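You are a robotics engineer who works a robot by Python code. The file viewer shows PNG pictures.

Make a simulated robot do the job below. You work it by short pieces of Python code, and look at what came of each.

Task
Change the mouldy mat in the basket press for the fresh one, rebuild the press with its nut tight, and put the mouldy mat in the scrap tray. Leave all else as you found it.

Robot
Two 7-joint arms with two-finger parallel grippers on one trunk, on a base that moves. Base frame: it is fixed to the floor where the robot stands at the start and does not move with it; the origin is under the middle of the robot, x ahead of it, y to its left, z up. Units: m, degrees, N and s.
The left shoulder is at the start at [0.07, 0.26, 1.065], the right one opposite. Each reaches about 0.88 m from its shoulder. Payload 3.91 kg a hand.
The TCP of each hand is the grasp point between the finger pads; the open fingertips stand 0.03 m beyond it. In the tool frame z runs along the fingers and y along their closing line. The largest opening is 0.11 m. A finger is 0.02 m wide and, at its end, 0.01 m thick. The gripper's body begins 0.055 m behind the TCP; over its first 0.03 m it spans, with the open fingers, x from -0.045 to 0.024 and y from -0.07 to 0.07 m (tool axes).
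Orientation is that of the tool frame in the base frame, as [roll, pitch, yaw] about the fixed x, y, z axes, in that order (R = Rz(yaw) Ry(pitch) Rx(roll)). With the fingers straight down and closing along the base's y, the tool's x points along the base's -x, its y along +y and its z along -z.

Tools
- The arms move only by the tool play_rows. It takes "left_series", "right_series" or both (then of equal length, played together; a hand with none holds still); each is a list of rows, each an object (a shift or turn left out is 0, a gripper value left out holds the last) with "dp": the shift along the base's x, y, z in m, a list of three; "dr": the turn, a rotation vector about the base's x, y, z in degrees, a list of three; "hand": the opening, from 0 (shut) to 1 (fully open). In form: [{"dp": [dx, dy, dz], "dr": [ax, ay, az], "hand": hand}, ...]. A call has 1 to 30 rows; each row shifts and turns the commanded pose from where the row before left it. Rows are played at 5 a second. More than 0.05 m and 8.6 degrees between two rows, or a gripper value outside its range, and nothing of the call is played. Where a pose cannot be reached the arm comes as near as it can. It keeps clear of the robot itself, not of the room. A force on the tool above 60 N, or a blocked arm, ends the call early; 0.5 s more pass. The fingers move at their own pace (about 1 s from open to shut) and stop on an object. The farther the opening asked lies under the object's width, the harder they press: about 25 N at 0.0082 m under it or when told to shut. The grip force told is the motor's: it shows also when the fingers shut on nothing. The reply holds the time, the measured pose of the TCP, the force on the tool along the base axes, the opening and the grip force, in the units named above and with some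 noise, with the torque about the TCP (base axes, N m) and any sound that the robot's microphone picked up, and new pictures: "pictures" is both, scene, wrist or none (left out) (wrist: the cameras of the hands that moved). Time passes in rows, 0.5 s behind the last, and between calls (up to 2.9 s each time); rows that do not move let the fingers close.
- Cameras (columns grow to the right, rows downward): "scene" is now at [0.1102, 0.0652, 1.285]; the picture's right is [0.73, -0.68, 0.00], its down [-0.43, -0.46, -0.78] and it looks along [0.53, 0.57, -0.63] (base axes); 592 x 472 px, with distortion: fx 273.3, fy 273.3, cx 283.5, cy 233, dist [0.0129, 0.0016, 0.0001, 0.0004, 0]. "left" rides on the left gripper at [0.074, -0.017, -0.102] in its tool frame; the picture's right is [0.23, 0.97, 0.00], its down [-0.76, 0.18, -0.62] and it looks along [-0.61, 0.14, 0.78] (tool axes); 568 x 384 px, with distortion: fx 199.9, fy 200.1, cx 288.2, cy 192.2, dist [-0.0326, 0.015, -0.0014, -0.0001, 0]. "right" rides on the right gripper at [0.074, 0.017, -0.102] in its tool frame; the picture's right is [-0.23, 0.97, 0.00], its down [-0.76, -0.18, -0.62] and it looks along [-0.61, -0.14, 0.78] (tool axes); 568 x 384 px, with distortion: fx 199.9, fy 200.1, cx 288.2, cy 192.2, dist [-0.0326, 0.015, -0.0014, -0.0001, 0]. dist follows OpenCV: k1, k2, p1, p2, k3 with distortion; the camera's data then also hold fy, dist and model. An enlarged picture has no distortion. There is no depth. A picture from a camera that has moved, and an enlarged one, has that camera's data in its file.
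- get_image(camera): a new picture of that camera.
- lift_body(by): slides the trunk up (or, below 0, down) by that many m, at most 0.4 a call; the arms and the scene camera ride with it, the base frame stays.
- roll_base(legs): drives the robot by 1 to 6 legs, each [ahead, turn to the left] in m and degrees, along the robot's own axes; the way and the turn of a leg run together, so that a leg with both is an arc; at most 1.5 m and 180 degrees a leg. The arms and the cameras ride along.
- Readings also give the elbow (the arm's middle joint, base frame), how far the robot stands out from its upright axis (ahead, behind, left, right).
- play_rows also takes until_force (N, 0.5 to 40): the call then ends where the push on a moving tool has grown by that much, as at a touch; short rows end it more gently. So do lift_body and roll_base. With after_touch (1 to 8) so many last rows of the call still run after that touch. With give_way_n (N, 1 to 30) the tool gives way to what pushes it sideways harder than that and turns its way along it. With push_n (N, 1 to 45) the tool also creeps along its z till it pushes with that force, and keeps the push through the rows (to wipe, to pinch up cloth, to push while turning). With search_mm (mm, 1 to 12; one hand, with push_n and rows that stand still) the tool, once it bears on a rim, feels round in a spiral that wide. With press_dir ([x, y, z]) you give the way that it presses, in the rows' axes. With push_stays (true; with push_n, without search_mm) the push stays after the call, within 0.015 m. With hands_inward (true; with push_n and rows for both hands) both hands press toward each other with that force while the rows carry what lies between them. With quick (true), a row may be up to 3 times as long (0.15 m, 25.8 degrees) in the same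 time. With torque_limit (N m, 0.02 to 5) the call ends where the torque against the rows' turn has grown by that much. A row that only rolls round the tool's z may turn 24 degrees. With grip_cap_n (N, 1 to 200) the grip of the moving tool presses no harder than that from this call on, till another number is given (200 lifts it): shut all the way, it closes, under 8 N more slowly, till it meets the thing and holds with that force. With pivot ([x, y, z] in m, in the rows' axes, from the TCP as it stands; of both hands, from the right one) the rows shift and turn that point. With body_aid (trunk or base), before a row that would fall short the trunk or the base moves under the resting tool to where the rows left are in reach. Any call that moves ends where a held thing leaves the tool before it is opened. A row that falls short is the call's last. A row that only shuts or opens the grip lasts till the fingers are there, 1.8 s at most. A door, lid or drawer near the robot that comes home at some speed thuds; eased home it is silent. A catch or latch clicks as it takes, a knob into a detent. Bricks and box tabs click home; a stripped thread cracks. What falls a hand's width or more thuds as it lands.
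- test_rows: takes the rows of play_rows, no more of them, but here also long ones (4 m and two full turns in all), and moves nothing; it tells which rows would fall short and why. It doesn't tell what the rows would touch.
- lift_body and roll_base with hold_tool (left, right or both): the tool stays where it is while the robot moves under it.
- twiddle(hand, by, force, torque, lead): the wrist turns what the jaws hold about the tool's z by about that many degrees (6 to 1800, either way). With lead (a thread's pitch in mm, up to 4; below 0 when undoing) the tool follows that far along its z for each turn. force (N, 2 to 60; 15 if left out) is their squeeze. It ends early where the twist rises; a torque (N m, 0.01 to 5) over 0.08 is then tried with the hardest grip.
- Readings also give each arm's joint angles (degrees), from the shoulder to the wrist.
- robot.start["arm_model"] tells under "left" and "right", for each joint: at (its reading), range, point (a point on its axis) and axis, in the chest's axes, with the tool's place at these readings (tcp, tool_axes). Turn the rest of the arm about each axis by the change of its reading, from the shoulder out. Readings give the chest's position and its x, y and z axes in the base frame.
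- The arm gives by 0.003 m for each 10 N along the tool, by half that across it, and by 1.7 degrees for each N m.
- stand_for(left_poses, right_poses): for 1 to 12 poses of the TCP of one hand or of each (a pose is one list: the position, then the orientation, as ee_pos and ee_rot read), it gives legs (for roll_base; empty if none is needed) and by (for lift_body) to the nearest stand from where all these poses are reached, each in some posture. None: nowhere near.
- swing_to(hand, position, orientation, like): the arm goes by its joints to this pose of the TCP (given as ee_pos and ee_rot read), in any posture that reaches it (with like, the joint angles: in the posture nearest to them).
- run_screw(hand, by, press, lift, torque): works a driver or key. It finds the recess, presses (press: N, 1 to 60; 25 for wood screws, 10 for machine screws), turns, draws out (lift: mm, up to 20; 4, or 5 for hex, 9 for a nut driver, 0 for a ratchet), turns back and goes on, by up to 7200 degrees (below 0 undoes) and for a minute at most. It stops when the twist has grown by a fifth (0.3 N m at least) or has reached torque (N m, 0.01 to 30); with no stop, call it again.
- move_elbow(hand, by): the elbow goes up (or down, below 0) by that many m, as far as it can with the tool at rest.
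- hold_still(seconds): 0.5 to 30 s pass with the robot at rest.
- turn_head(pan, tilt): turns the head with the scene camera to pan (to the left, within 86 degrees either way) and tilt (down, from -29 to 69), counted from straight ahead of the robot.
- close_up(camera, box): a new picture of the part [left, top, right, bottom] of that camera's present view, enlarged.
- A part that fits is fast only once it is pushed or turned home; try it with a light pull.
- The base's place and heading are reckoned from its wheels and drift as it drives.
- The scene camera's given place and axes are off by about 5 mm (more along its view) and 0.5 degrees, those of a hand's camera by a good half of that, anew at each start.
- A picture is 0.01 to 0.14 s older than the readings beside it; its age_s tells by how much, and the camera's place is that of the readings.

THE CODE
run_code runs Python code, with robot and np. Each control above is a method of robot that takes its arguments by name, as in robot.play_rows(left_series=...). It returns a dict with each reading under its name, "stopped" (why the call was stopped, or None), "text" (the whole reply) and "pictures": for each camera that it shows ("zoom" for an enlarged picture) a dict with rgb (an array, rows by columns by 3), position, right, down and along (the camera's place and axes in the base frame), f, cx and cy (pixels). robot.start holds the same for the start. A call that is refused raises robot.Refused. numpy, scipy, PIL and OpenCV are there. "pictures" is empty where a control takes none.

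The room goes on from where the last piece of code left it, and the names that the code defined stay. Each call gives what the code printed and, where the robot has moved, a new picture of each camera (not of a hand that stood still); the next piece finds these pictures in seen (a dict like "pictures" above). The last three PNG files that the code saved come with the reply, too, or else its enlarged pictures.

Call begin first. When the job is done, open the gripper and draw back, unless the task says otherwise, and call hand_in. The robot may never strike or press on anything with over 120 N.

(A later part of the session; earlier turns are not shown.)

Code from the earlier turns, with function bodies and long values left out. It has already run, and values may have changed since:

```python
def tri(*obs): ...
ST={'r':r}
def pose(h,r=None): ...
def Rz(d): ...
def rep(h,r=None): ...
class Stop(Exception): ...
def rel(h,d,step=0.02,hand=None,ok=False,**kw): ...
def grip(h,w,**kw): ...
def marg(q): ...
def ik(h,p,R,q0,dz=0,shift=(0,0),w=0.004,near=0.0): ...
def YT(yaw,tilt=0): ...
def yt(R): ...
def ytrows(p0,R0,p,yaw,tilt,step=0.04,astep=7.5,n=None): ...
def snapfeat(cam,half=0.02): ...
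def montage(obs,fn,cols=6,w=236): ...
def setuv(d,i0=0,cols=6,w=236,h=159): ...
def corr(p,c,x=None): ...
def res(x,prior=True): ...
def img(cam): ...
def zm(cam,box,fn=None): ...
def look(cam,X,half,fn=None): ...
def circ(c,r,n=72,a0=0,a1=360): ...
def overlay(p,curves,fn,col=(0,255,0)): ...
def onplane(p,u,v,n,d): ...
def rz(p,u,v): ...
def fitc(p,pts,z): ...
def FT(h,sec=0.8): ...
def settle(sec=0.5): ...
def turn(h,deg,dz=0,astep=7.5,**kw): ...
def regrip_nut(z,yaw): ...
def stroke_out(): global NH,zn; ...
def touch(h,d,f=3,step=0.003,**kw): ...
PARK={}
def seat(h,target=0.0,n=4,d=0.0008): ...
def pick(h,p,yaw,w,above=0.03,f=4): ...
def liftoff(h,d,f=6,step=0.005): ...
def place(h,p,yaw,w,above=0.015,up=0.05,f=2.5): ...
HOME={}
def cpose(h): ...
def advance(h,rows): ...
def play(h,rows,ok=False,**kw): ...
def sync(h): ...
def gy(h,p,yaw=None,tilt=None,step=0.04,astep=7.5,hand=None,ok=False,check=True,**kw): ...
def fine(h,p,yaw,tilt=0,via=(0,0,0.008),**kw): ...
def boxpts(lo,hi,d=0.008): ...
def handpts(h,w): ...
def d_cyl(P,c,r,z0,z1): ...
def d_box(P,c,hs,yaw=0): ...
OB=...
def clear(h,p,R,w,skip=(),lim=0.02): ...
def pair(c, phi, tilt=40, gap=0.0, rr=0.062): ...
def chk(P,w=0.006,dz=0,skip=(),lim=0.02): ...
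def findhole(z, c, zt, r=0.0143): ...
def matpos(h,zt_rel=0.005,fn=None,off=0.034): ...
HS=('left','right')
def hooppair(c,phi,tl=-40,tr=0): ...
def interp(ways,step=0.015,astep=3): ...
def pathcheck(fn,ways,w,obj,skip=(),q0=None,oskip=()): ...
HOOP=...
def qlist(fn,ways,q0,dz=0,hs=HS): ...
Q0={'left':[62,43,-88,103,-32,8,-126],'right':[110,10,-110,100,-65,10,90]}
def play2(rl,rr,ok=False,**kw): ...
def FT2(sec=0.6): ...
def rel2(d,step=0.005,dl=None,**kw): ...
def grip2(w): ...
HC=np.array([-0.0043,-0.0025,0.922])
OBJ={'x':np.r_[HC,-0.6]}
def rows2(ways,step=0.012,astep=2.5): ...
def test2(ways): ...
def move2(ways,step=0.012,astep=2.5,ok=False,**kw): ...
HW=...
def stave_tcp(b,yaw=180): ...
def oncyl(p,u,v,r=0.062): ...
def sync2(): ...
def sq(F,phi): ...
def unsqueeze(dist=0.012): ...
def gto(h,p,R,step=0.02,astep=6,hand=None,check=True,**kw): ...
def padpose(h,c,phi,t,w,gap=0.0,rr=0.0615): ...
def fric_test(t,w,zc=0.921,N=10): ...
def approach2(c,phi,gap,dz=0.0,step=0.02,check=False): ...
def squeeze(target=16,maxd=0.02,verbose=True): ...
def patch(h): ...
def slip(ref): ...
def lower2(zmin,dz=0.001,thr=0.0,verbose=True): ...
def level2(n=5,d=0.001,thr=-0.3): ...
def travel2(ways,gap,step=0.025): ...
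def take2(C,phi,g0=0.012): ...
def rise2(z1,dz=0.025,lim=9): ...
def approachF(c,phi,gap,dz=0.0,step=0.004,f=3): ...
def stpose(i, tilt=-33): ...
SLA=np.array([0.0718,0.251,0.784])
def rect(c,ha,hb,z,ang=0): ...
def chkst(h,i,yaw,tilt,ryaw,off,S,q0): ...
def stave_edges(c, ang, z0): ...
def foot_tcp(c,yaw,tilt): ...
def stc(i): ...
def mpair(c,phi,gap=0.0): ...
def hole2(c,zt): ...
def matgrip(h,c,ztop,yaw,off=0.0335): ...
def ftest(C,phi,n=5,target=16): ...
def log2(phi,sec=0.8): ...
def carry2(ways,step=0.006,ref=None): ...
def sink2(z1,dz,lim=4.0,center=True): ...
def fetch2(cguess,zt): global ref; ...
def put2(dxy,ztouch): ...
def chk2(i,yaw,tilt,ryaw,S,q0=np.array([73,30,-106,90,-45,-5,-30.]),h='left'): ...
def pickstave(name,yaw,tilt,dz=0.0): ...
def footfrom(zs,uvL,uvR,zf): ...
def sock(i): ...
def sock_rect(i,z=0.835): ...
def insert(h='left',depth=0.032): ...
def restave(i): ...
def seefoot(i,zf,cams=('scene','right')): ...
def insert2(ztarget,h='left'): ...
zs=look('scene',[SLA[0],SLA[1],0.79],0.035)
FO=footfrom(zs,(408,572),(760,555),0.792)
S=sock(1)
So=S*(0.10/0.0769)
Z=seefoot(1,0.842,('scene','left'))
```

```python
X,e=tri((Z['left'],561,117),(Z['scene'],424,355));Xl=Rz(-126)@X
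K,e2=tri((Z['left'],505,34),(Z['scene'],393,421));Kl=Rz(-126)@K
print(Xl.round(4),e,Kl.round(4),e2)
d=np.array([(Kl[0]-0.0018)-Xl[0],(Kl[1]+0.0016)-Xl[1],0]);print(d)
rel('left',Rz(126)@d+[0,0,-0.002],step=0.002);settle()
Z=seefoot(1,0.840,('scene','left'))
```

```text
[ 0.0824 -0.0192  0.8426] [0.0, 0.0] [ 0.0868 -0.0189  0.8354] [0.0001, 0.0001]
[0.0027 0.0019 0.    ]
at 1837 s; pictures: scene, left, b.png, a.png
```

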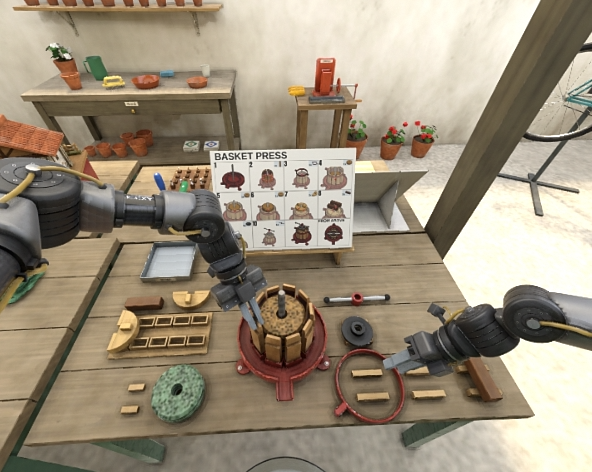

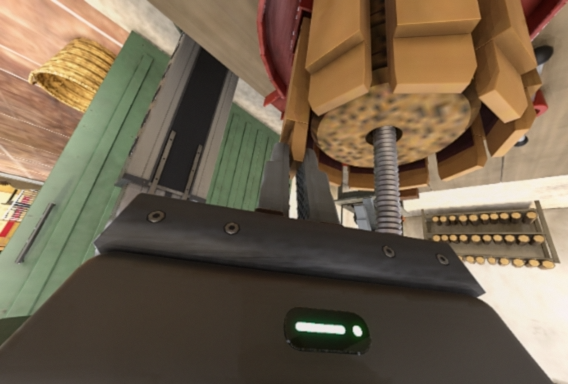

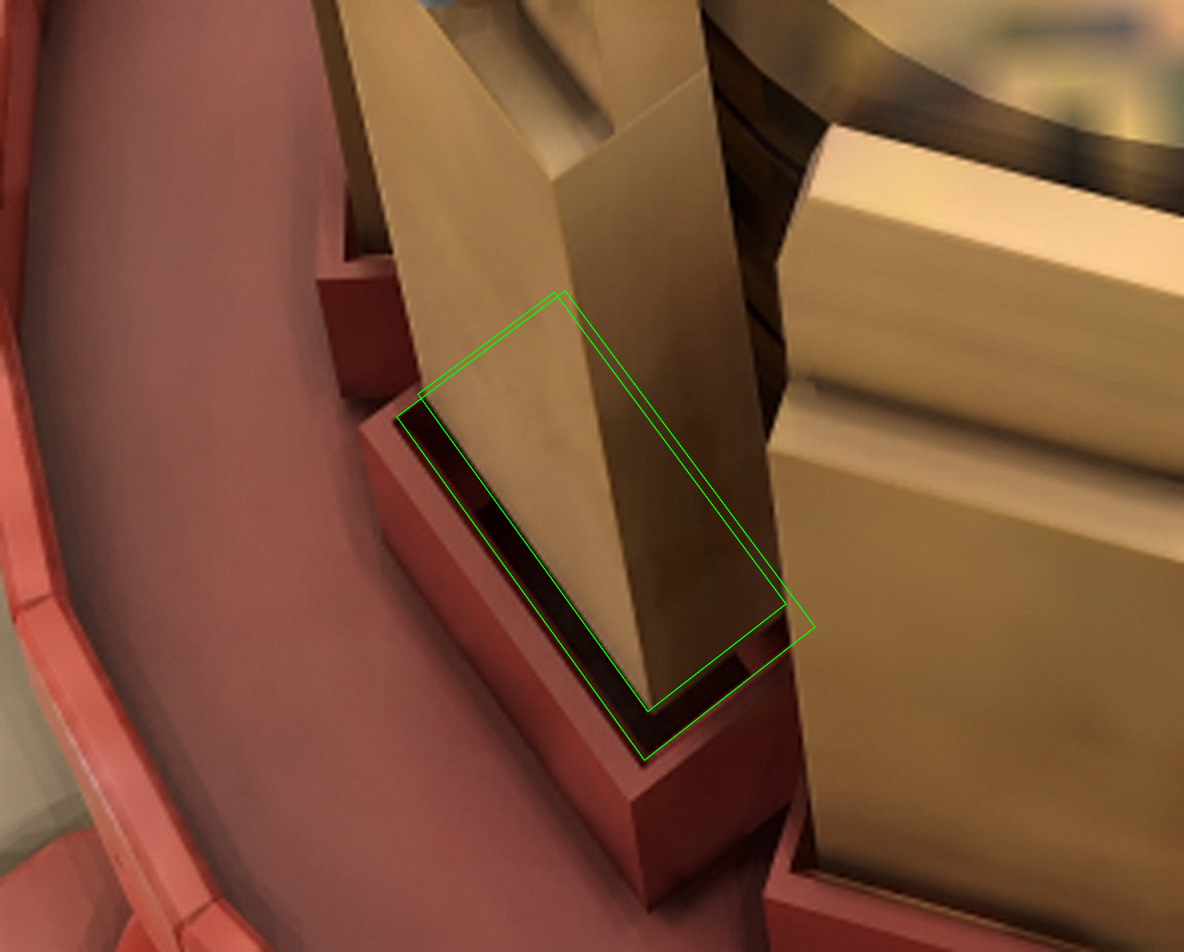

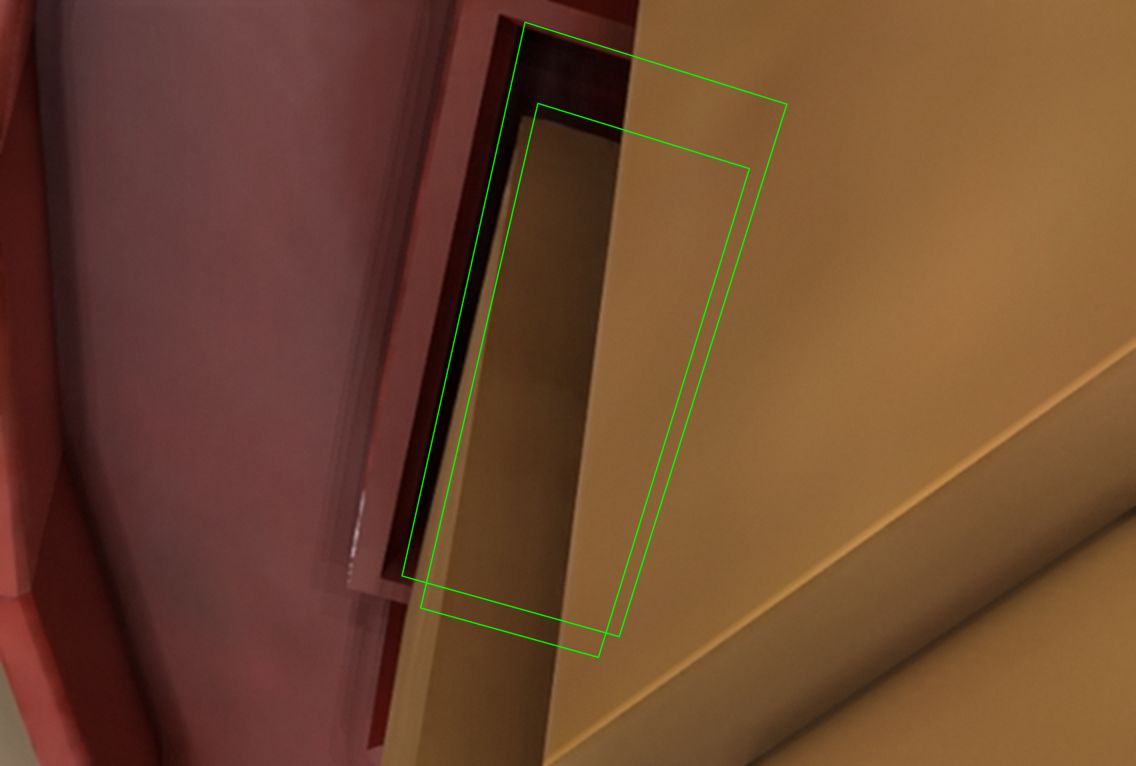

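```python
rel('left',Rz(126)@[0.0004,0,0])
ok=insert2(0.9632);print(ok)
if not ok: raise Stop('not seated')
grip('left',0.019);rel('left',[0,0,0.04],step=0.01);restave(1)
gy('left',[-0.04,0.16,1.08],200,10,step=0.03)
zs=look('scene',[0,0,0.90],0.11,'b.png')
E=[]
for i in range(10): E+=stave_edges(sock(i),90+36*i,0.81)[3:]
overlay(zs,E,'a.png')
print(HW,PARK['hoop'],HOME.get('hoop'),HC)
```

```text
True [-0.0338  0.0694  0.9624] [-0.   0.2  0.7] [ 0.03  0.02 -0.01]
True
[[0, 0, 1.048, 0], [-0.04, -0.14, 1.048, 0], [-0.1, -0.22, 1.01, 10], [-0.125, -0.23, 0.93, 22], [-0.126, -0.222, 0.85, 33], [-0.126, -0.222, 0.78, 33]] {'left': (array([-0.1907, -0.1234,  0.7927]), array([[ 0.419 , -0.8393,  0.3464],
       [-0.6453, -0.5437, -0.5367],
       [ 0.6388,  0.0013, -0.7694]])), 'right': (array([-0.0706, -0.3089,  0.793 ]), array([[ 0.5432, -0.8396, -0.0014],
       [-0.8396, -0.5432,  0.0053],
       [-0.0052, -0.0017, -1.    ]]))} (array([-0.0037, -0.1022,  0.9534]), array([[ 0.0017,  1.    ,  0.0035],
       [ 1.    , -0.0017, -0.    ],
       [ 0.    ,  0.0035, -1.    ]])) [-0.0043 -0.0025  0.922 ]
at 1846 s; pictures: scene, left, b.png, a.png
```

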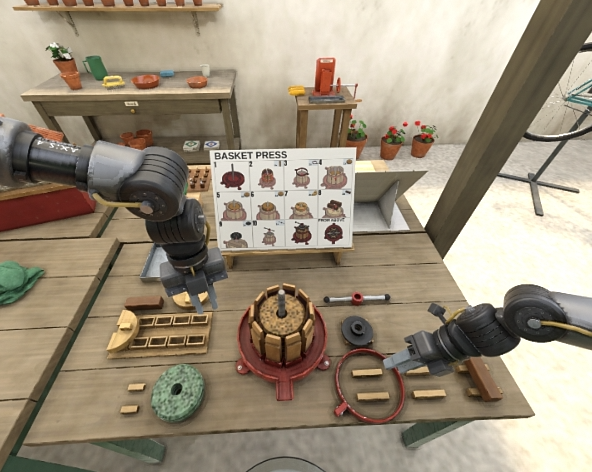

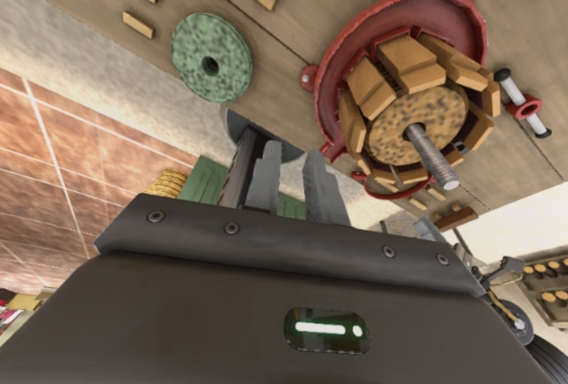

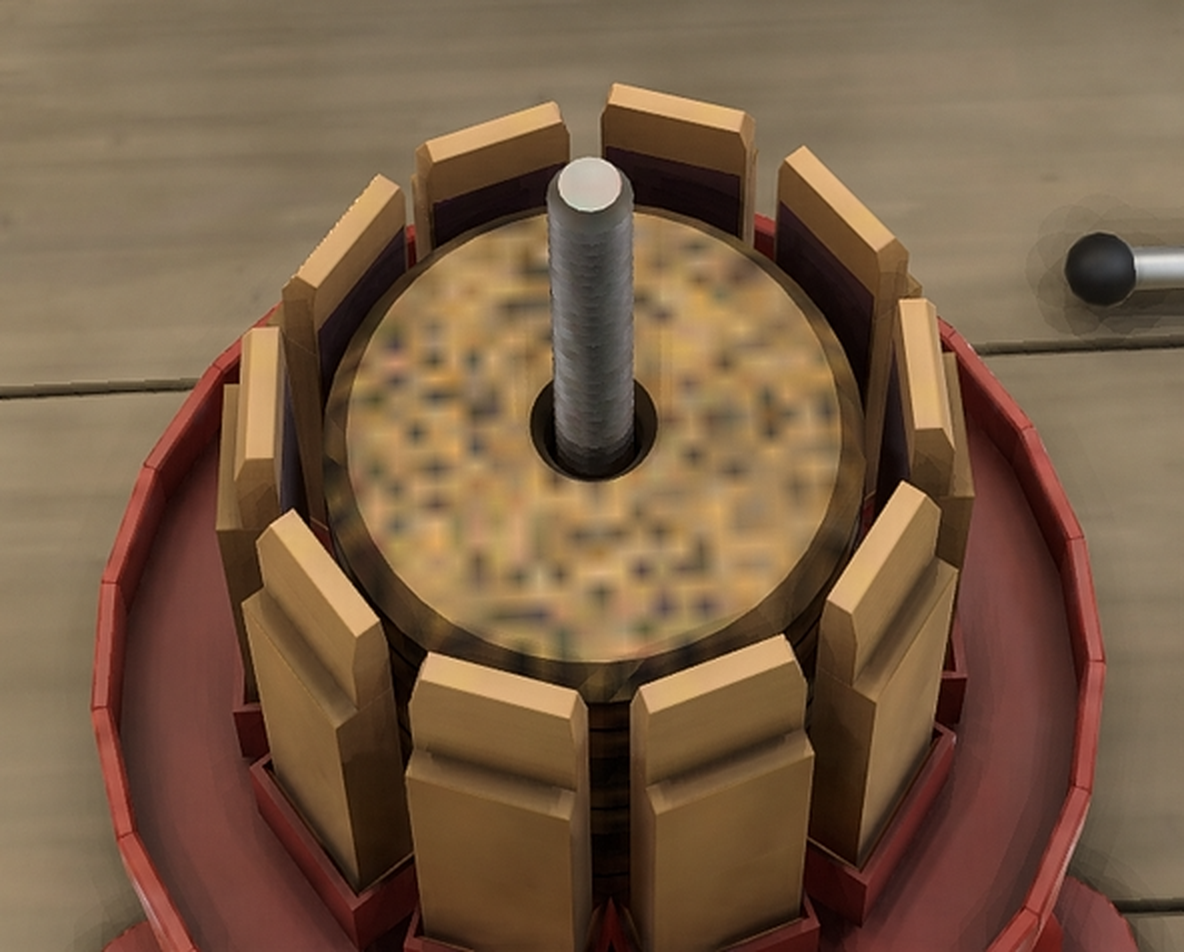

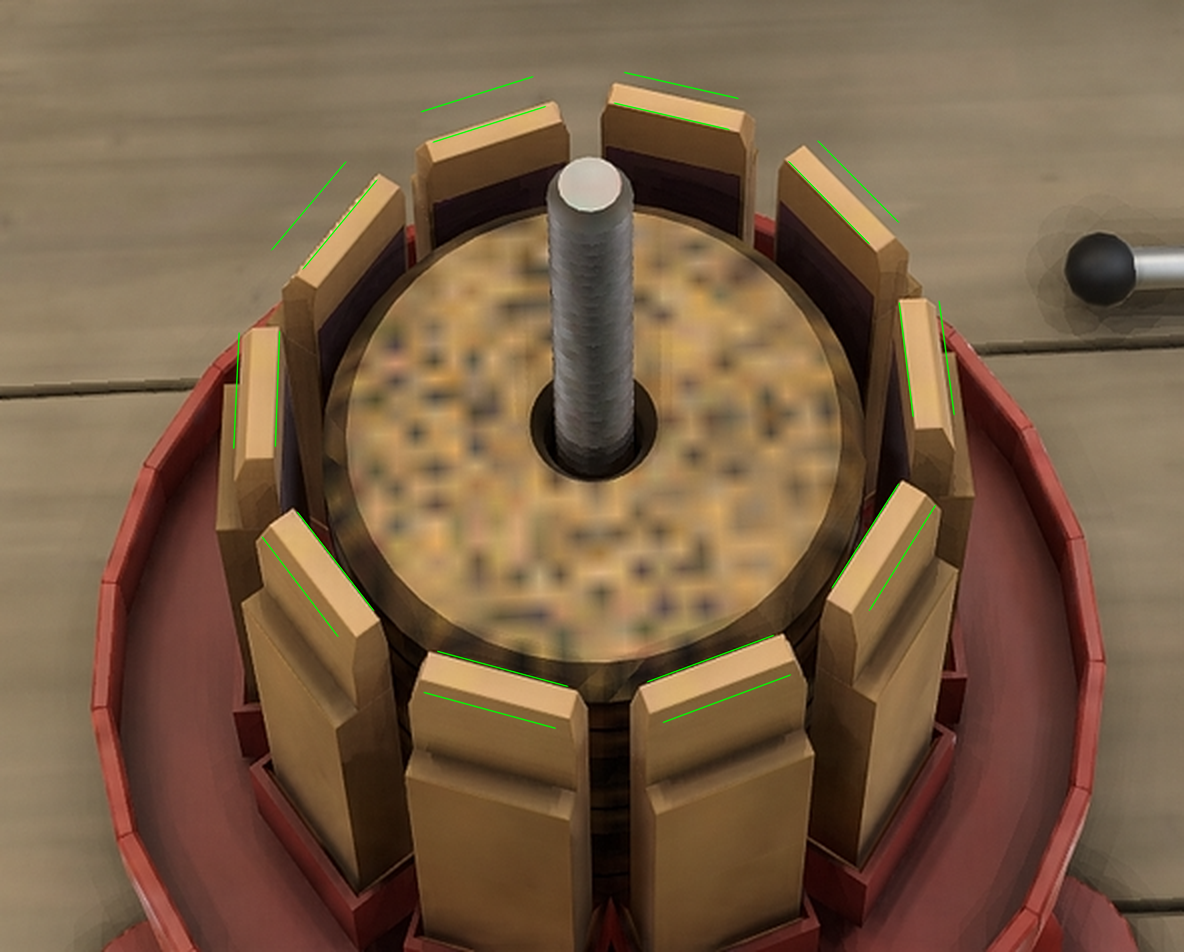

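```python
gy('left',[-0.03,0.08,1.10],180,-25,step=0.03)
gy('left',[-0.04,0.02,1.09],180,-25,step=0.03);settle()
zl=look('left',[0.01,0,0.95],0.095)
E=[]
for i in range(10): E+=stave_edges(sock(i),90+36*i,0.81)[3:4]
overlay(zl,E+[circ([0,0,0.93],0.056)],'a.png')
```

```text
at 1849 s; pictures: scene, left, a.png
```

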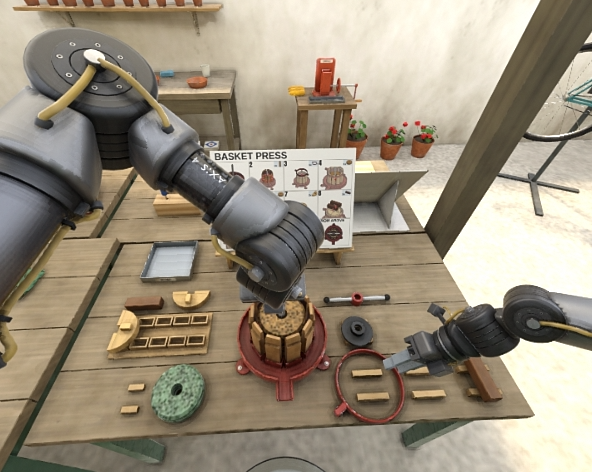

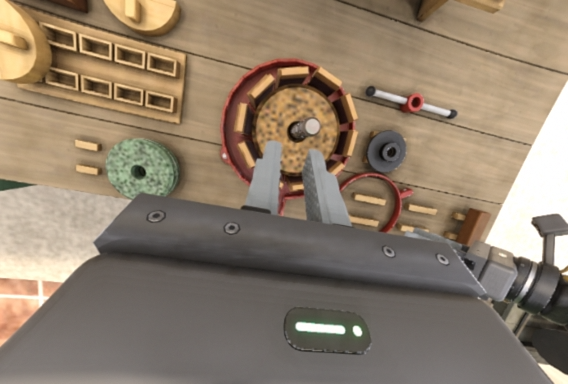

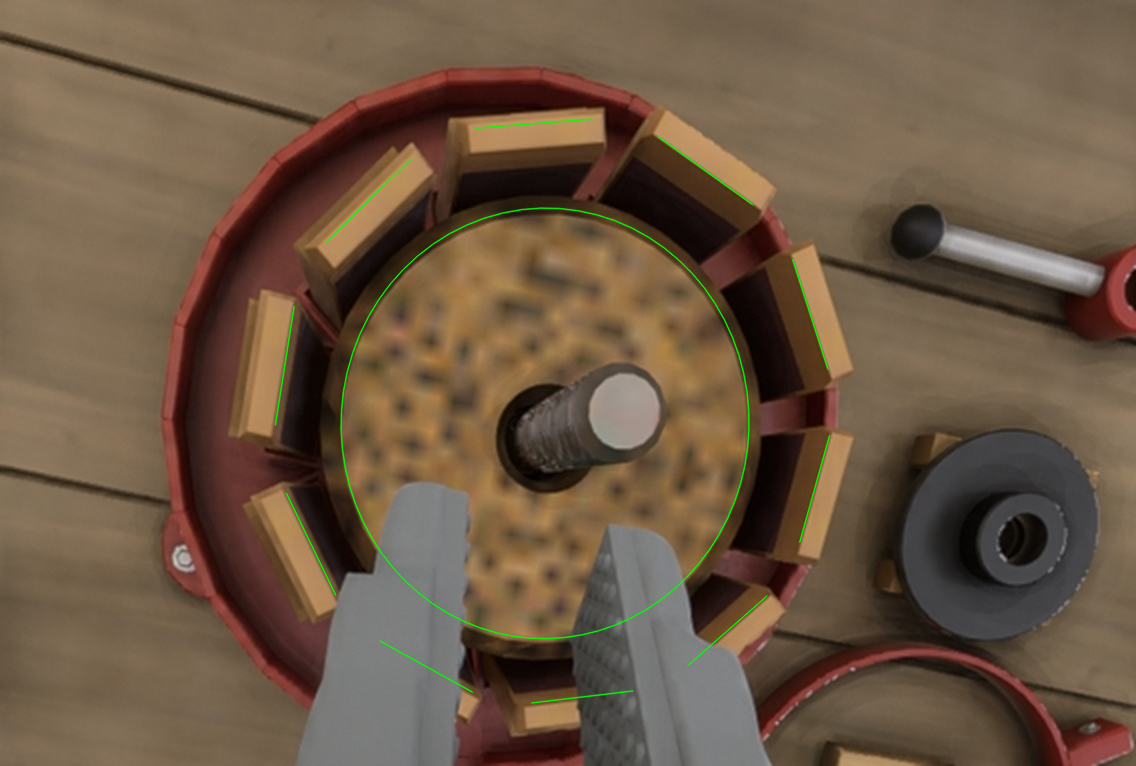

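```python
def straighten(i,dr=0.0005):
    p,yaw=stpose(i);p=p+Rz(90+36*i)@[0.0004+dr,0,0.001]
    print(i,p,yaw,clear('left',p,YT(yaw,-33),0.028,skip=('st%d'%i,'hoop')))
    gy('left',p+[0,0,0.08],yaw,-33,step=0.025,hand=0.028)
    fine('left',p+[0,0,0.03],yaw,-33)
    r=touch('left',[0,0,-0.03],f=3,step=0.005)
    if r['stopped']: rep('left');raise Stop('touch')
    settle();sync('left');gy('left',p,yaw,-33,check=False)
    for w in(0.019,0.015,0.011,0.006):
        grip('left',w);F,T=FT('left',.6);print(w,(Rz(-90-36*i)@F).round(1),ST['r']['left_opening'],ST['r']['left_finger_force'])
        if np.linalg.norm(F)>6: break
    grip('left',0.022);rel('left',[0,0,0.05],step=0.01)
straighten(9)
zl=look('left',[0.03,0.03,0.95],0.06);overlay(zl,E,'a.png')
```

```text
9 [0.0329 0.068  0.9637] 144 [(0.003, 'fing', 'mats'), (0.01, 'fing', 'st0'), (0.012, 'body', 'spindle'), (0.015, 'fing', 'st8')]
0.019 [ 0.3 -0.6  0.2] 0.0188 0.0
0.015 [ 0.3 -0.6  0.1] 0.015 0.0
0.011 [0.  0.9 0.1] 0.0107 0.1
0.006 [ 0.7  0.2 -0.4] 0.0087 6.5
at 1864 s; pictures: scene, left, a.png
```

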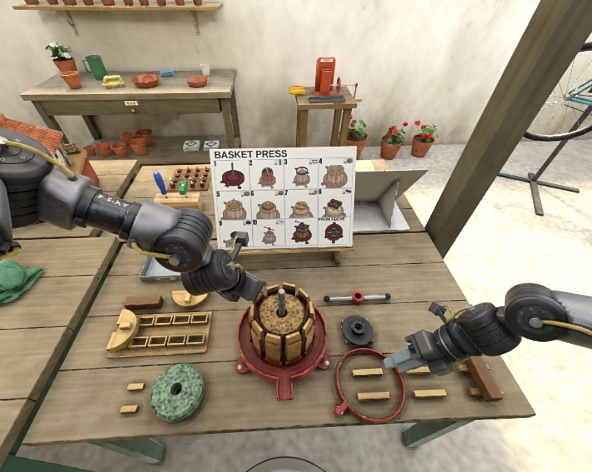

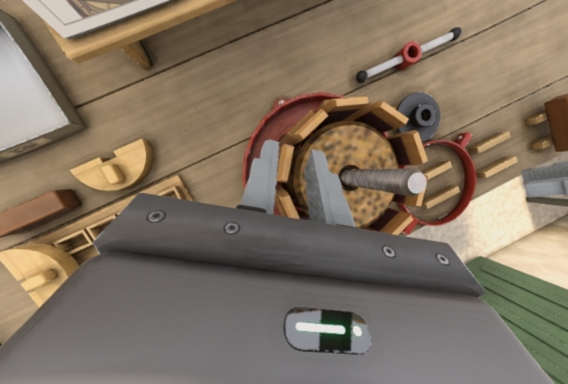

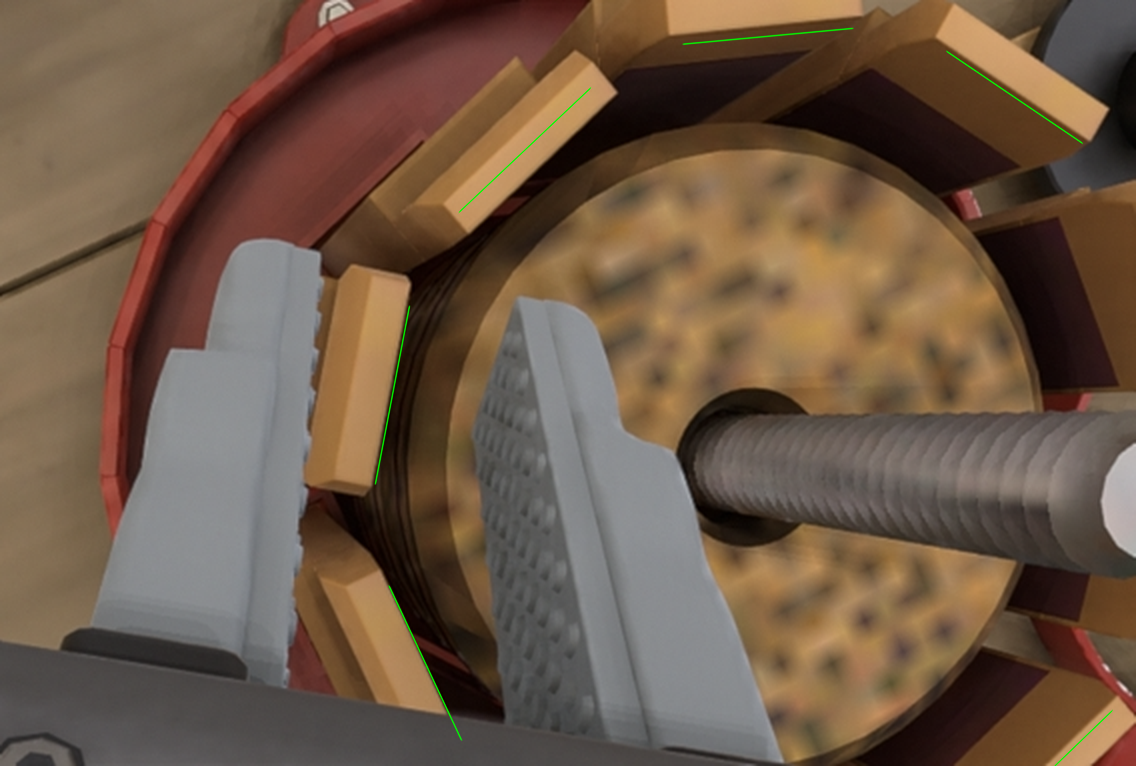

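```python
_stpose=stpose
def stpose(i,tilt=-33):
    if i in(8,9):
        ang=36*i;D=Rz(ang);yaw=180+ang-360
        return D@np.array([0.002,0.0735,0.9375])-YT(yaw,tilt)@[0,0,0.03],yaw
    return _stpose(i,tilt)
straighten(8,dr=0.0)
gy('left',[-0.0,0.06,1.09],150,-25,step=0.03)
gy('left',[-0.04,0.02,1.09],180,-25,step=0.03);settle()
zl=look('left',[0.01,0,0.95],0.095)
overlay(zl,E+[circ([0,0,0.93],0.056)],'a.png')
zs=look('scene',[-0.126,-0.222,0.78],0.13);overlay(zs,[circ([-0.126,-0.222,0.781],0.0875),circ([-0.126,-0.222,0.781],0.0825)],'b.png')
print(HOOP.min(0),HOOP.max(0))
```

```text
8 [0.0659 0.0365 0.9637] 108 [(0.003, 'fing', 'mats'), (0.008, 'fing', 'st9'), (0.013, 'body', 'spindle'), (0.016, 'fing', 'st7')]
0.019 [ 0.   0.4 -0.4] 0.0188 0.0
0.015 [-0.4 -0.1  0.7] 0.0144 0.1
0.011 [-0.3 -0.5  0.4] 0.0105 0.1
0.006 [ 0.  -0.6 -0.1] 0.0084 8.9
[-0.0864 -0.12    0.    ] [0.0865 0.12   0.022 ]
at 1884 s; pictures: scene, left, a.png, b.png
```

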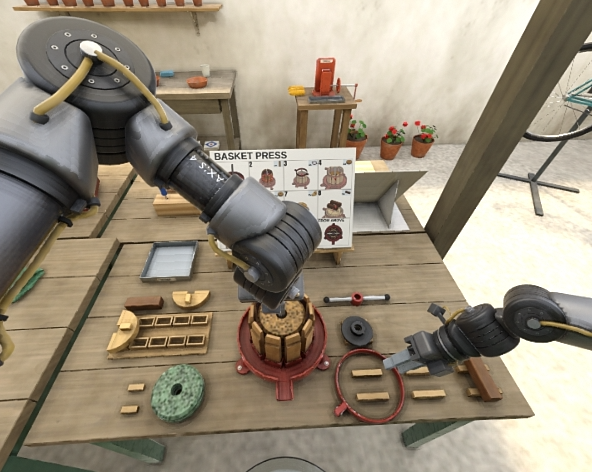

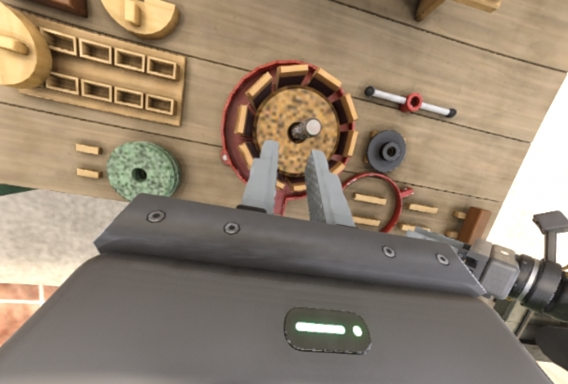

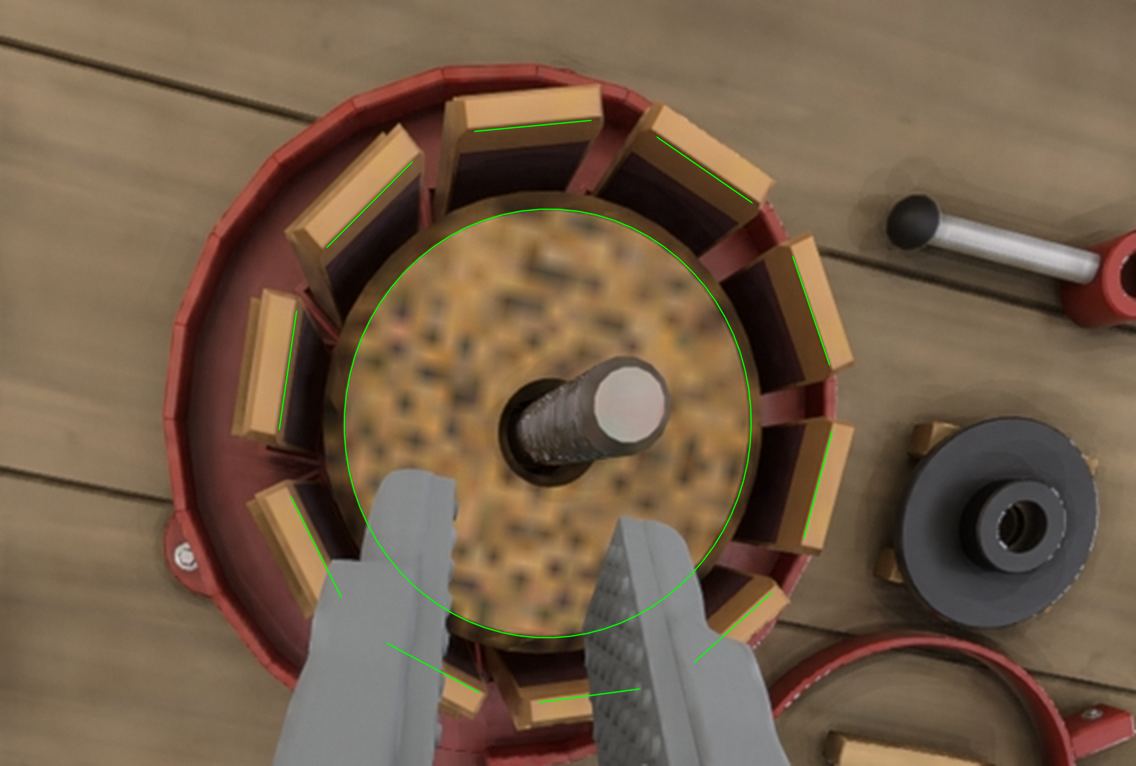

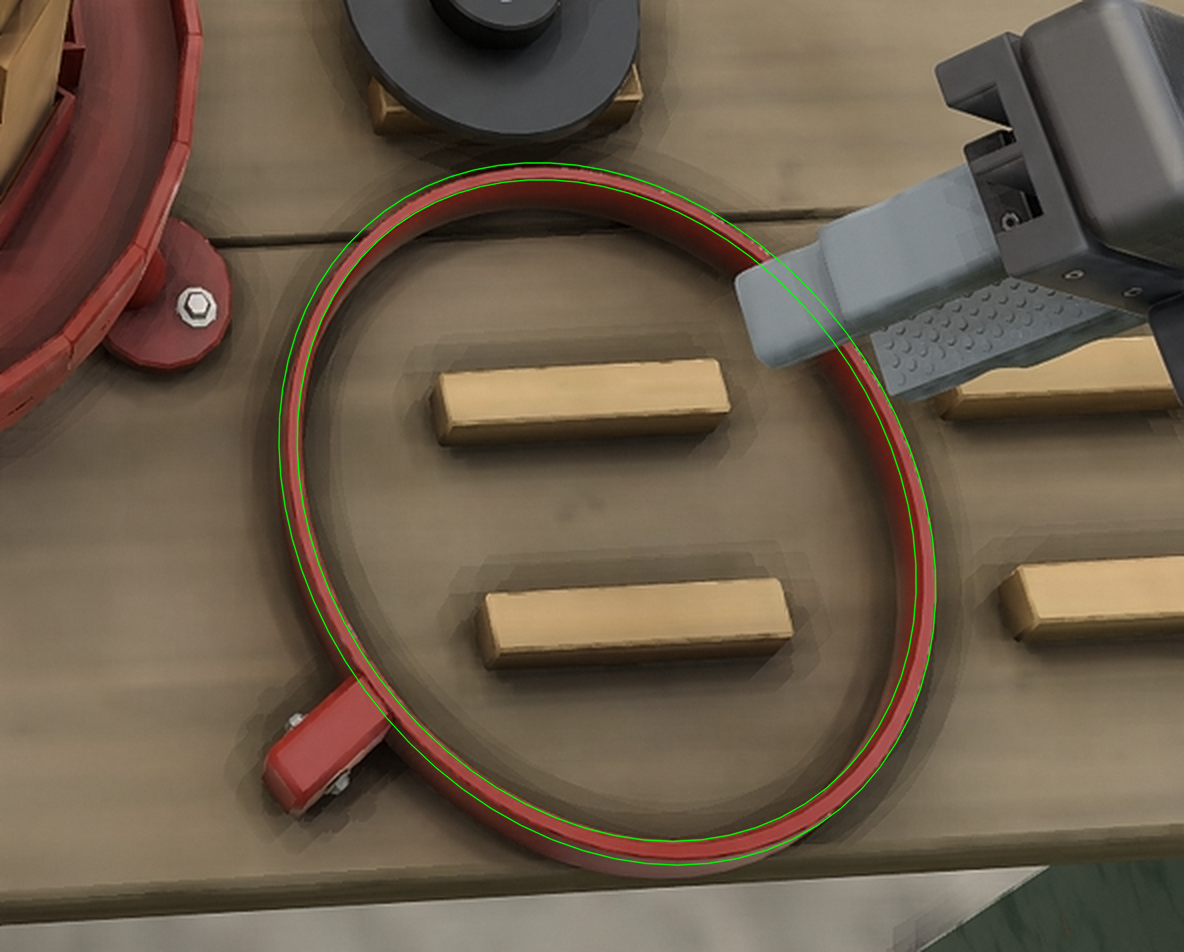

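```python
P=hooppair([-0.126,-0.222,0.759],33)
for h in HS: print(h,P[h][0],PARK['hoop'][h][0],yt(P[h][1]),yt(PARK['hoop'][h][1]),clear(h,*PARK['hoop'][h],0.03,skip=('hoop','table')))
HB=[[-0.126,-0.222,0.759,33],[-0.126,-0.222,0.85,33],[-0.125,-0.23,0.93,22],[-0.10,-0.22,1.01,10],[-0.04,-0.14,1.048,0],[0,0,1.048,0],[0,0,0.922,0]]
print(Q0)
qlist(hooppair,HB,Q0)
pathcheck(hooppair,HB,0.03,HOOP,skip=('hoop','table'),q0=Q0,oskip=('P0b',))
```

```text
left [-0.1905 -0.1227  0.7914] [-0.1907 -0.1234  0.7927] (np.float64(123.00000000000001), np.float64(-40.00000000000001)) (np.float64(122.93612317985291), np.float64(-39.70006827771441)) [(0.007, 'body', 'pan')]
right [-0.0707 -0.3071  0.792 ] [-0.0706 -0.3089  0.793 ] (np.float64(123.00000000000001), np.float64(0.0)) (np.float64(122.8994764030852), np.float64(0.30000091382488603)) [(0.006, 'fing', 'P2b')]
{'left': [62, 43, -88, 103, -32, 8, -126], 'right': [110, 10, -110, 100, -65, 10, 90]}
[-0.13 -0.22  0.76 33.  ]  [32, 6, -107, 91, 9, -52, -127] m29 e0.000 el[-0.21  0.27  1.03] [56, 39, -99, 88, -58, -25, 8] m26 e0.000 el[-0.18 -0.48  1.18]
[-0.13 -0.22  0.8  33.  ]  [36, 7, -106, 99, 4, -59, -123] m30 e0.000 el[-0.19  0.28  1.04] [65, 41, -105, 97, -60, -23, 17] m24 e0.000 el[-0.17 -0.49  1.22]
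[-0.13 -0.22  0.85 33.  ]  [38, 8, -102, 107, -7, -66, -115] m31 e0.000 el[-0.17  0.28  1.06] [73, 42, -110, 104, -62, -20, 24] m22 e0.000 el[-0.15 -0.5   1.26]
[-0.13 -0.23  0.89 27.5 ]  [38, 8, -88, 112, -34, -66, -104] m31 e0.000 el[-0.17  0.28  1.06] [80, 45, -114, 112, -64, -17, 34] m20 e0.000 el[-0.16 -0.51  1.29]
[-0.12 -0.23  0.93 22.  ]  [51, 5, -91, 116, -52, -58, -80] m28 e0.000 el[-0.11  0.26  1.12] [87, 47, -117, 118, -65, -15, 44] m19 e0.000 el[-0.16 -0.52  1.33]
[-0.11 -0.22  0.97 16.  ]  [65, 7, -95, 118, -52, -47, -74] m26 e0.000 el[-0.06  0.27  1.19] [95, 47, -119, 122, -66, -10, 53] m18 e0.000 el[-0.16 -0.52  1.37]
[-0.1  -0.22  1.01 10.  ]  [73, 9, -95, 119, -51, -35, -75] m25 e0.000 el[-0.04  0.28  1.25] [103, 46, -121, 125, -67, -5, 63] m17 e0.000 el[-0.16 -0.52  1.4 ]
[-0.08 -0.19  1.02  6.67]  [75, 15, -93, 119, -50, -27, -82] m25 e0.000 el[-0.04  0.32  1.26] [105, 41, -121, 124, -66, -2, 70] m18 e0.000 el[-0.14 -0.49  1.42]
[-0.06 -0.17  1.04  3.33]  [77, 20, -91, 117, -49, -18, -89] m27 e0.000 el[-0.04  0.36  1.28] [106, 37, -121, 122, -66, 1, 76] m18 e0.000 el[-0.13 -0.47  1.43]
[-0.04 -0.14  1.05  0.  ]  [80, 25, -91, 115, -49, -10, -95] m29 e0.000 el[-0.05  0.38  1.29] [108, 32, -120, 119, -65, 3, 82] m19 e0.000 el[-0.11 -0.44  1.44]
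[-0.03 -0.09  1.05  0.  ]  [79, 32, -90, 116, -49, -6, -100] m28 e0.000 el[-0.06  0.43  1.29] [107, 24, -119, 116, -64, 5, 86] m20 e0.000 el[-0.09 -0.4   1.45]
[-0.01 -0.05  1.05  0.  ]  [79, 39, -90, 115, -49, -1, -105] m29 e0.000 el[-0.09  0.47  1.3 ] [107, 17, -118, 110, -63, 7, 88] m21 e0.000 el[-0.07 -0.35  1.45]
[0.   0.   1.05 0.  ]  [80, 45, -90, 114, -49, 4, -110] m30 e0.000 el[-0.11  0.5   1.31] [106, 10, -118, 104, -62, 10, 90] m22 e0.000 el[-0.06 -0.31  1.45]
[0.   0.   1.01 0.  ]  [74, 44, -89, 110, -47, 2, -116] m34 e0.000 el[-0.11  0.49  1.28] [100, 10, -118, 101, -63, 5, 88] m21 e0.000 el[-0.05 -0.31  1.41]
[0.   0.   0.96 0.  ]  [69, 43, -90, 106, -45, 1, -121] m38 e0.000 el[-0.11  0.49  1.25] [94, 10, -118, 98, -63, 1, 85] m21 e0.000 el[-0.05 -0.3   1.37]
[0.   0.   0.92 0.  ]  [65, 41, -91, 101, -42, 1, -127] m42 e0.000 el[-0.12  0.48  1.23] [88, 9, -117, 93, -63, -4, 81] m21 e0.000 el[-0.05 -0.3   1.33]
joint margins {'left': 24.75020417383591, 'right': 16.934599100974978}
   ('obj', 'st5') (-0.003, [0.0, 0.0, 0.94, 0.0])
   ('obj', 'st4') (-0.003, [0.0, 0.0, 0.94, 0.0])
   ('obj', 'st1') (-0.003, [0.0, 0.0, 0.94, 0.0])
   ('obj', 'st6') (-0.002, [0.0, 0.0, 0.94, 0.0])
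   ('obj', 'st9') (-0.002, [0.0, 0.0, 0.94, 0.0])
   ('obj', 'st0') (-0.002, [0.0, 0.0, 0.94, 0.0])
   ('obj', 'st2') (-0.001, [0.0, 0.0, 0.94, 0.0])
   ('obj', 'st3') (-0.001, [0.0, 0.0, 0.94, 0.0])
   ('obj', 'st7') (-0.001, [0.0, 0.0, 0.94, 0.0])
   ('obj', 'st8') (-0.001, [0.0, 0.0, 0.94, 0.0])
   ('left', 'body', 'pan') (0.005, [-0.13, -0.22, 0.76, 33.0])
   ('right', 'fing', 'st5') (0.006, [0.0, 0.0, 0.92, 0.0])
   ('right', 'fing', 'P2b') (0.007, [-0.13, -0.22, 0.76, 33.0])
   ('left', 'fing', 'st0') (0.007, [0.0, 0.0, 0.92, 0.0])
   ('obj', 'washer') (0.009, [-0.13, -0.22, 0.76, 33.0])
   ('right', 'fing', 'st4') (0.011, [0.0, 0.0, 0.92, 0.0])
   ('right', 'fing', 'st6') (0.012, [0.0, 0.0, 0.92, 0.0])
   ('left', 'fing', 'st1') (0.016, [0.0, 0.0, 0.92, 0.0])
   ('left', 'fing', 'st9') (0.016, [0.0, 0.0, 0.92, 0.0])
   ('left', 'fing', 'spindle') (0.023, [-0.03, -0.11, 1.05, 0.0])
at 1884 s; pictures: none, as the robot has not moved
```

```python
rel('right',[0,-0.03,0.08],step=0.02)
PR=PARK['hoop']['right'][0];PL=PARK['hoop']['left'][0]
gto('right',[-0.08,-0.32,0.99],YT(165,0),step=0.02)
gy('right',PR+[0,0,0.12],123,0,step=0.03,hand=0.03)
for w in ([-0.04,-0.14,1.048,0],[-0.10,-0.22,1.01,10],[-0.125,-0.23,0.93,22],[-0.126,-0.222,0.85,33]):
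    p,R=hooppair(w[:3],w[3])['left'];gy('left',p,90+w[3],-40,step=0.025,hand=0.03)
fine('right',PR+[0,0,0.03],123,0)
fine('left',PL+[0,0,0.03],123,-40)
rep('left');rep('right')
for h,s in(('left',1),('right',-1)):
    c=np.array([-0.126,-0.222,0.78]);z=look(h,c+Rz(33)@[0,s*0.1,0],0.04)
    ear=rect(c+Rz(33)@[0,s*0.103,0],0.007,0.017,0.779,33)
    overlay(z,[circ([-0.126,-0.222,0.781],0.0875),ear],h+'.png')
```

```text
left p [-0.19   -0.1234  0.8217] z [ 0.346 -0.542 -0.766] y [-0.84  -0.542  0.004] F [ 0.4  0.7 -0.8] T [-0.   -0.01  0.02] open 0.0308 grip 0.1 q [54.9, -4.0, -131.4, 96.5, 0.1, -57.6, -86.5] left joints allow a turn about the tool's z of: [110.0, -220.0]
right p [-0.0693 -0.3106  0.8236] z [ 0.004  0.    -1.   ] y [-0.837 -0.548 -0.003] F [-0.3  0.1  0. ] T [-0.03 -0.01 -0.01] open 0.0303 grip 0.0 q [65.8, 40.1, -110.1, 94.7, -55.0, -21.2, 15.6] left joints allow a turn about the tool's z of: [110.0, -220.0]
at 1904 s; pictures: scene, right, left, left.png, right.png
```

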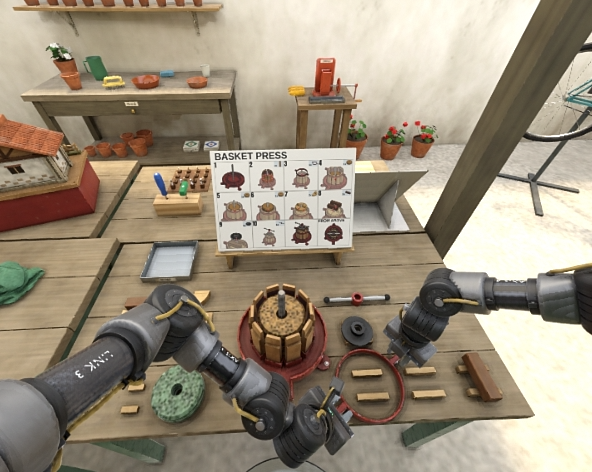

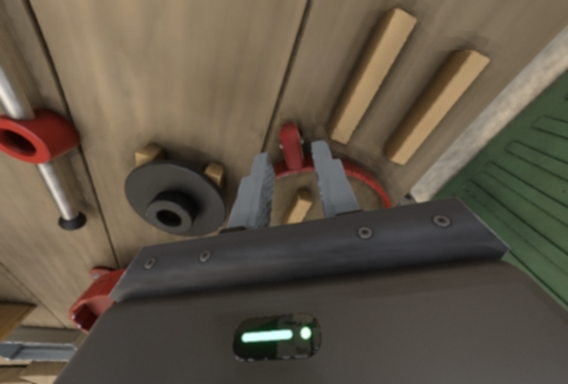

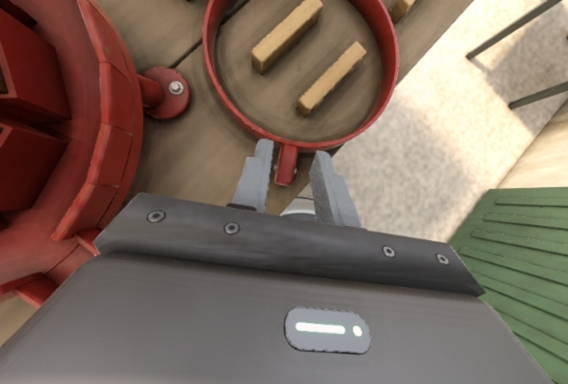

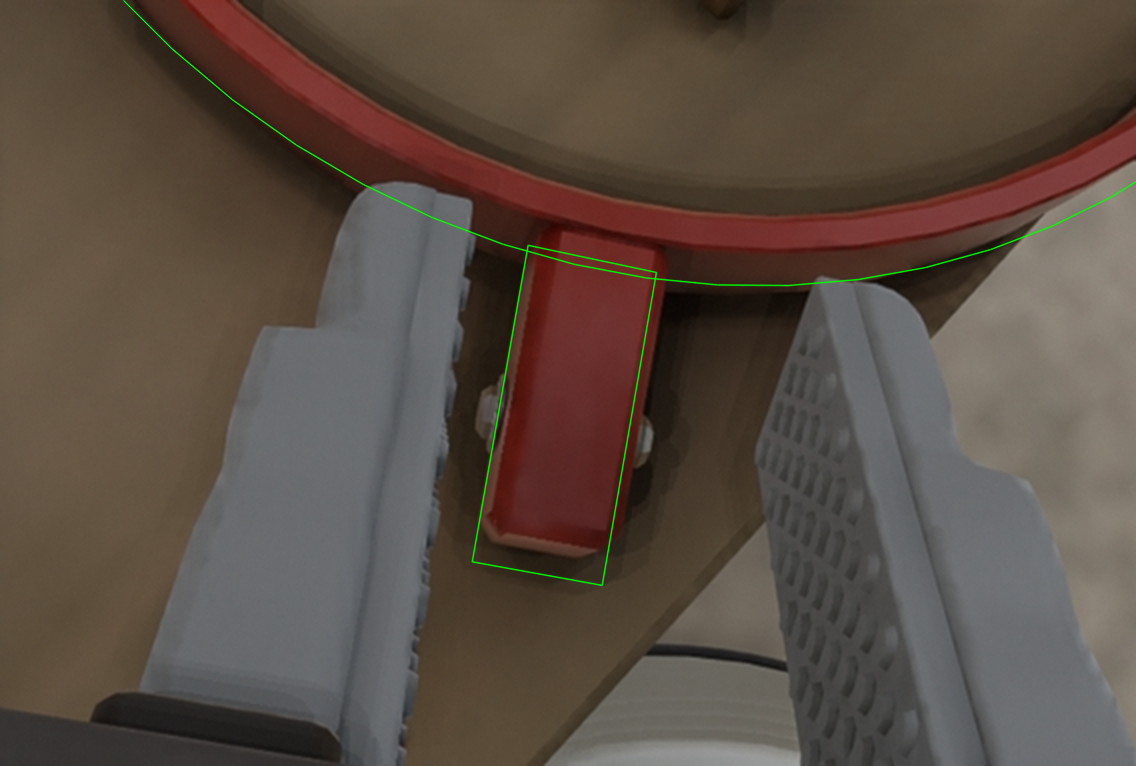

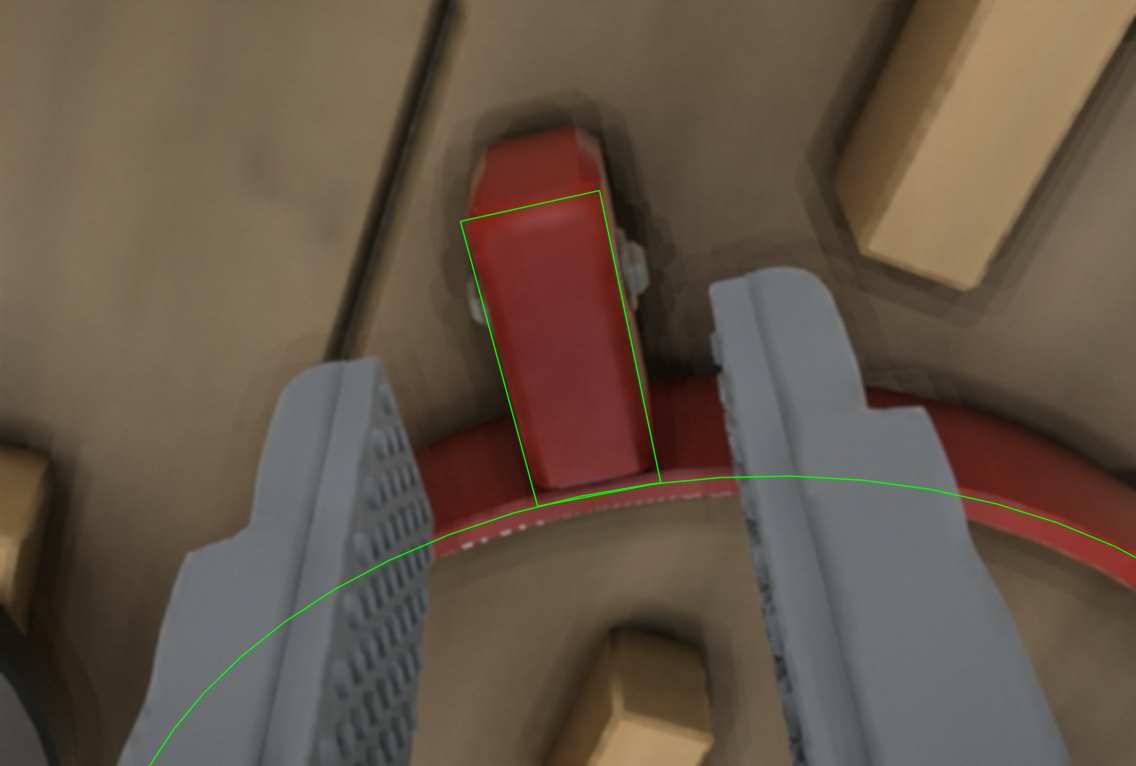

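```python
for h,Pp,t in(('right',PR,0),('left',PL,-40)):
    r=touch(h,[0,0,-0.029],f=3,step=0.005)
    if r['stopped']: rep(h);raise Stop('touch')
    settle();sync(h);gy(h,Pp+[0,0,0.0005],123,t,check=False)
sync2()
grip2(0.018);grip2(0.0);print(FT2());rep('left');rep('right')
OBJ['x']=np.array([-0.1255,-0.2232,0.759,33.])
move2([[-0.1255,-0.2232,0.79,33]],step=0.005);print(FT2());rep('left');rep('right')
print(test2(HB[1:6]))
```

```text
[array([ 1. , -0.3, -0.2]), array([-0.1, -0.1,  0.4])]
left p [-0.1927 -0.1238  0.7934] z [ 0.353 -0.539 -0.765] y [-0.837 -0.548 -0.   ] F [ 1.  -0.3 -0.2] T [0.26 0.18 0.02] open 0.0137 grip 25.3 q [48.6, -2.2, -129.4, 90.4, 6.1, -54.3, -96.7]
right p [-0.0705 -0.3076  0.7936] z [-0.003  0.002 -1.   ] y [-0.839 -0.545  0.002] F [-0.1 -0.1  0.4] T [-0.25 -0.19  0.08] open 0.0136 grip 25.1 q [62.4, 38.0, -110.4, 89.1, -51.6, -20.6, 12.4]
[array([ 0.5, -1.4, -2.1]), array([-0.7,  0.7, -2.3])]
left p [-0.1902 -0.1234  0.8223] z [ 0.351 -0.538 -0.766] y [-0.838 -0.546  0.   ] F [ 0.5 -1.4 -2.1] T [-0.01 -0.04 -0.02] open 0.0137 grip 24.9 q [50.4, -0.7, -125.6, 96.5, 1.2, -58.0, -95.5]
right p [-0.0701 -0.3101  0.8239] z [-0.005  0.001 -1.   ] y [-0.841 -0.542  0.003] F [-0.7  0.7 -2.3] T [ 0.1  -0.02  0.04] open 0.0136 grip 24.9 q [65.3, 40.0, -109.2, 94.6, -55.9, -21.1, 15.9]
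every row is in reach
at 1914 s; pictures: scene, right, left
```

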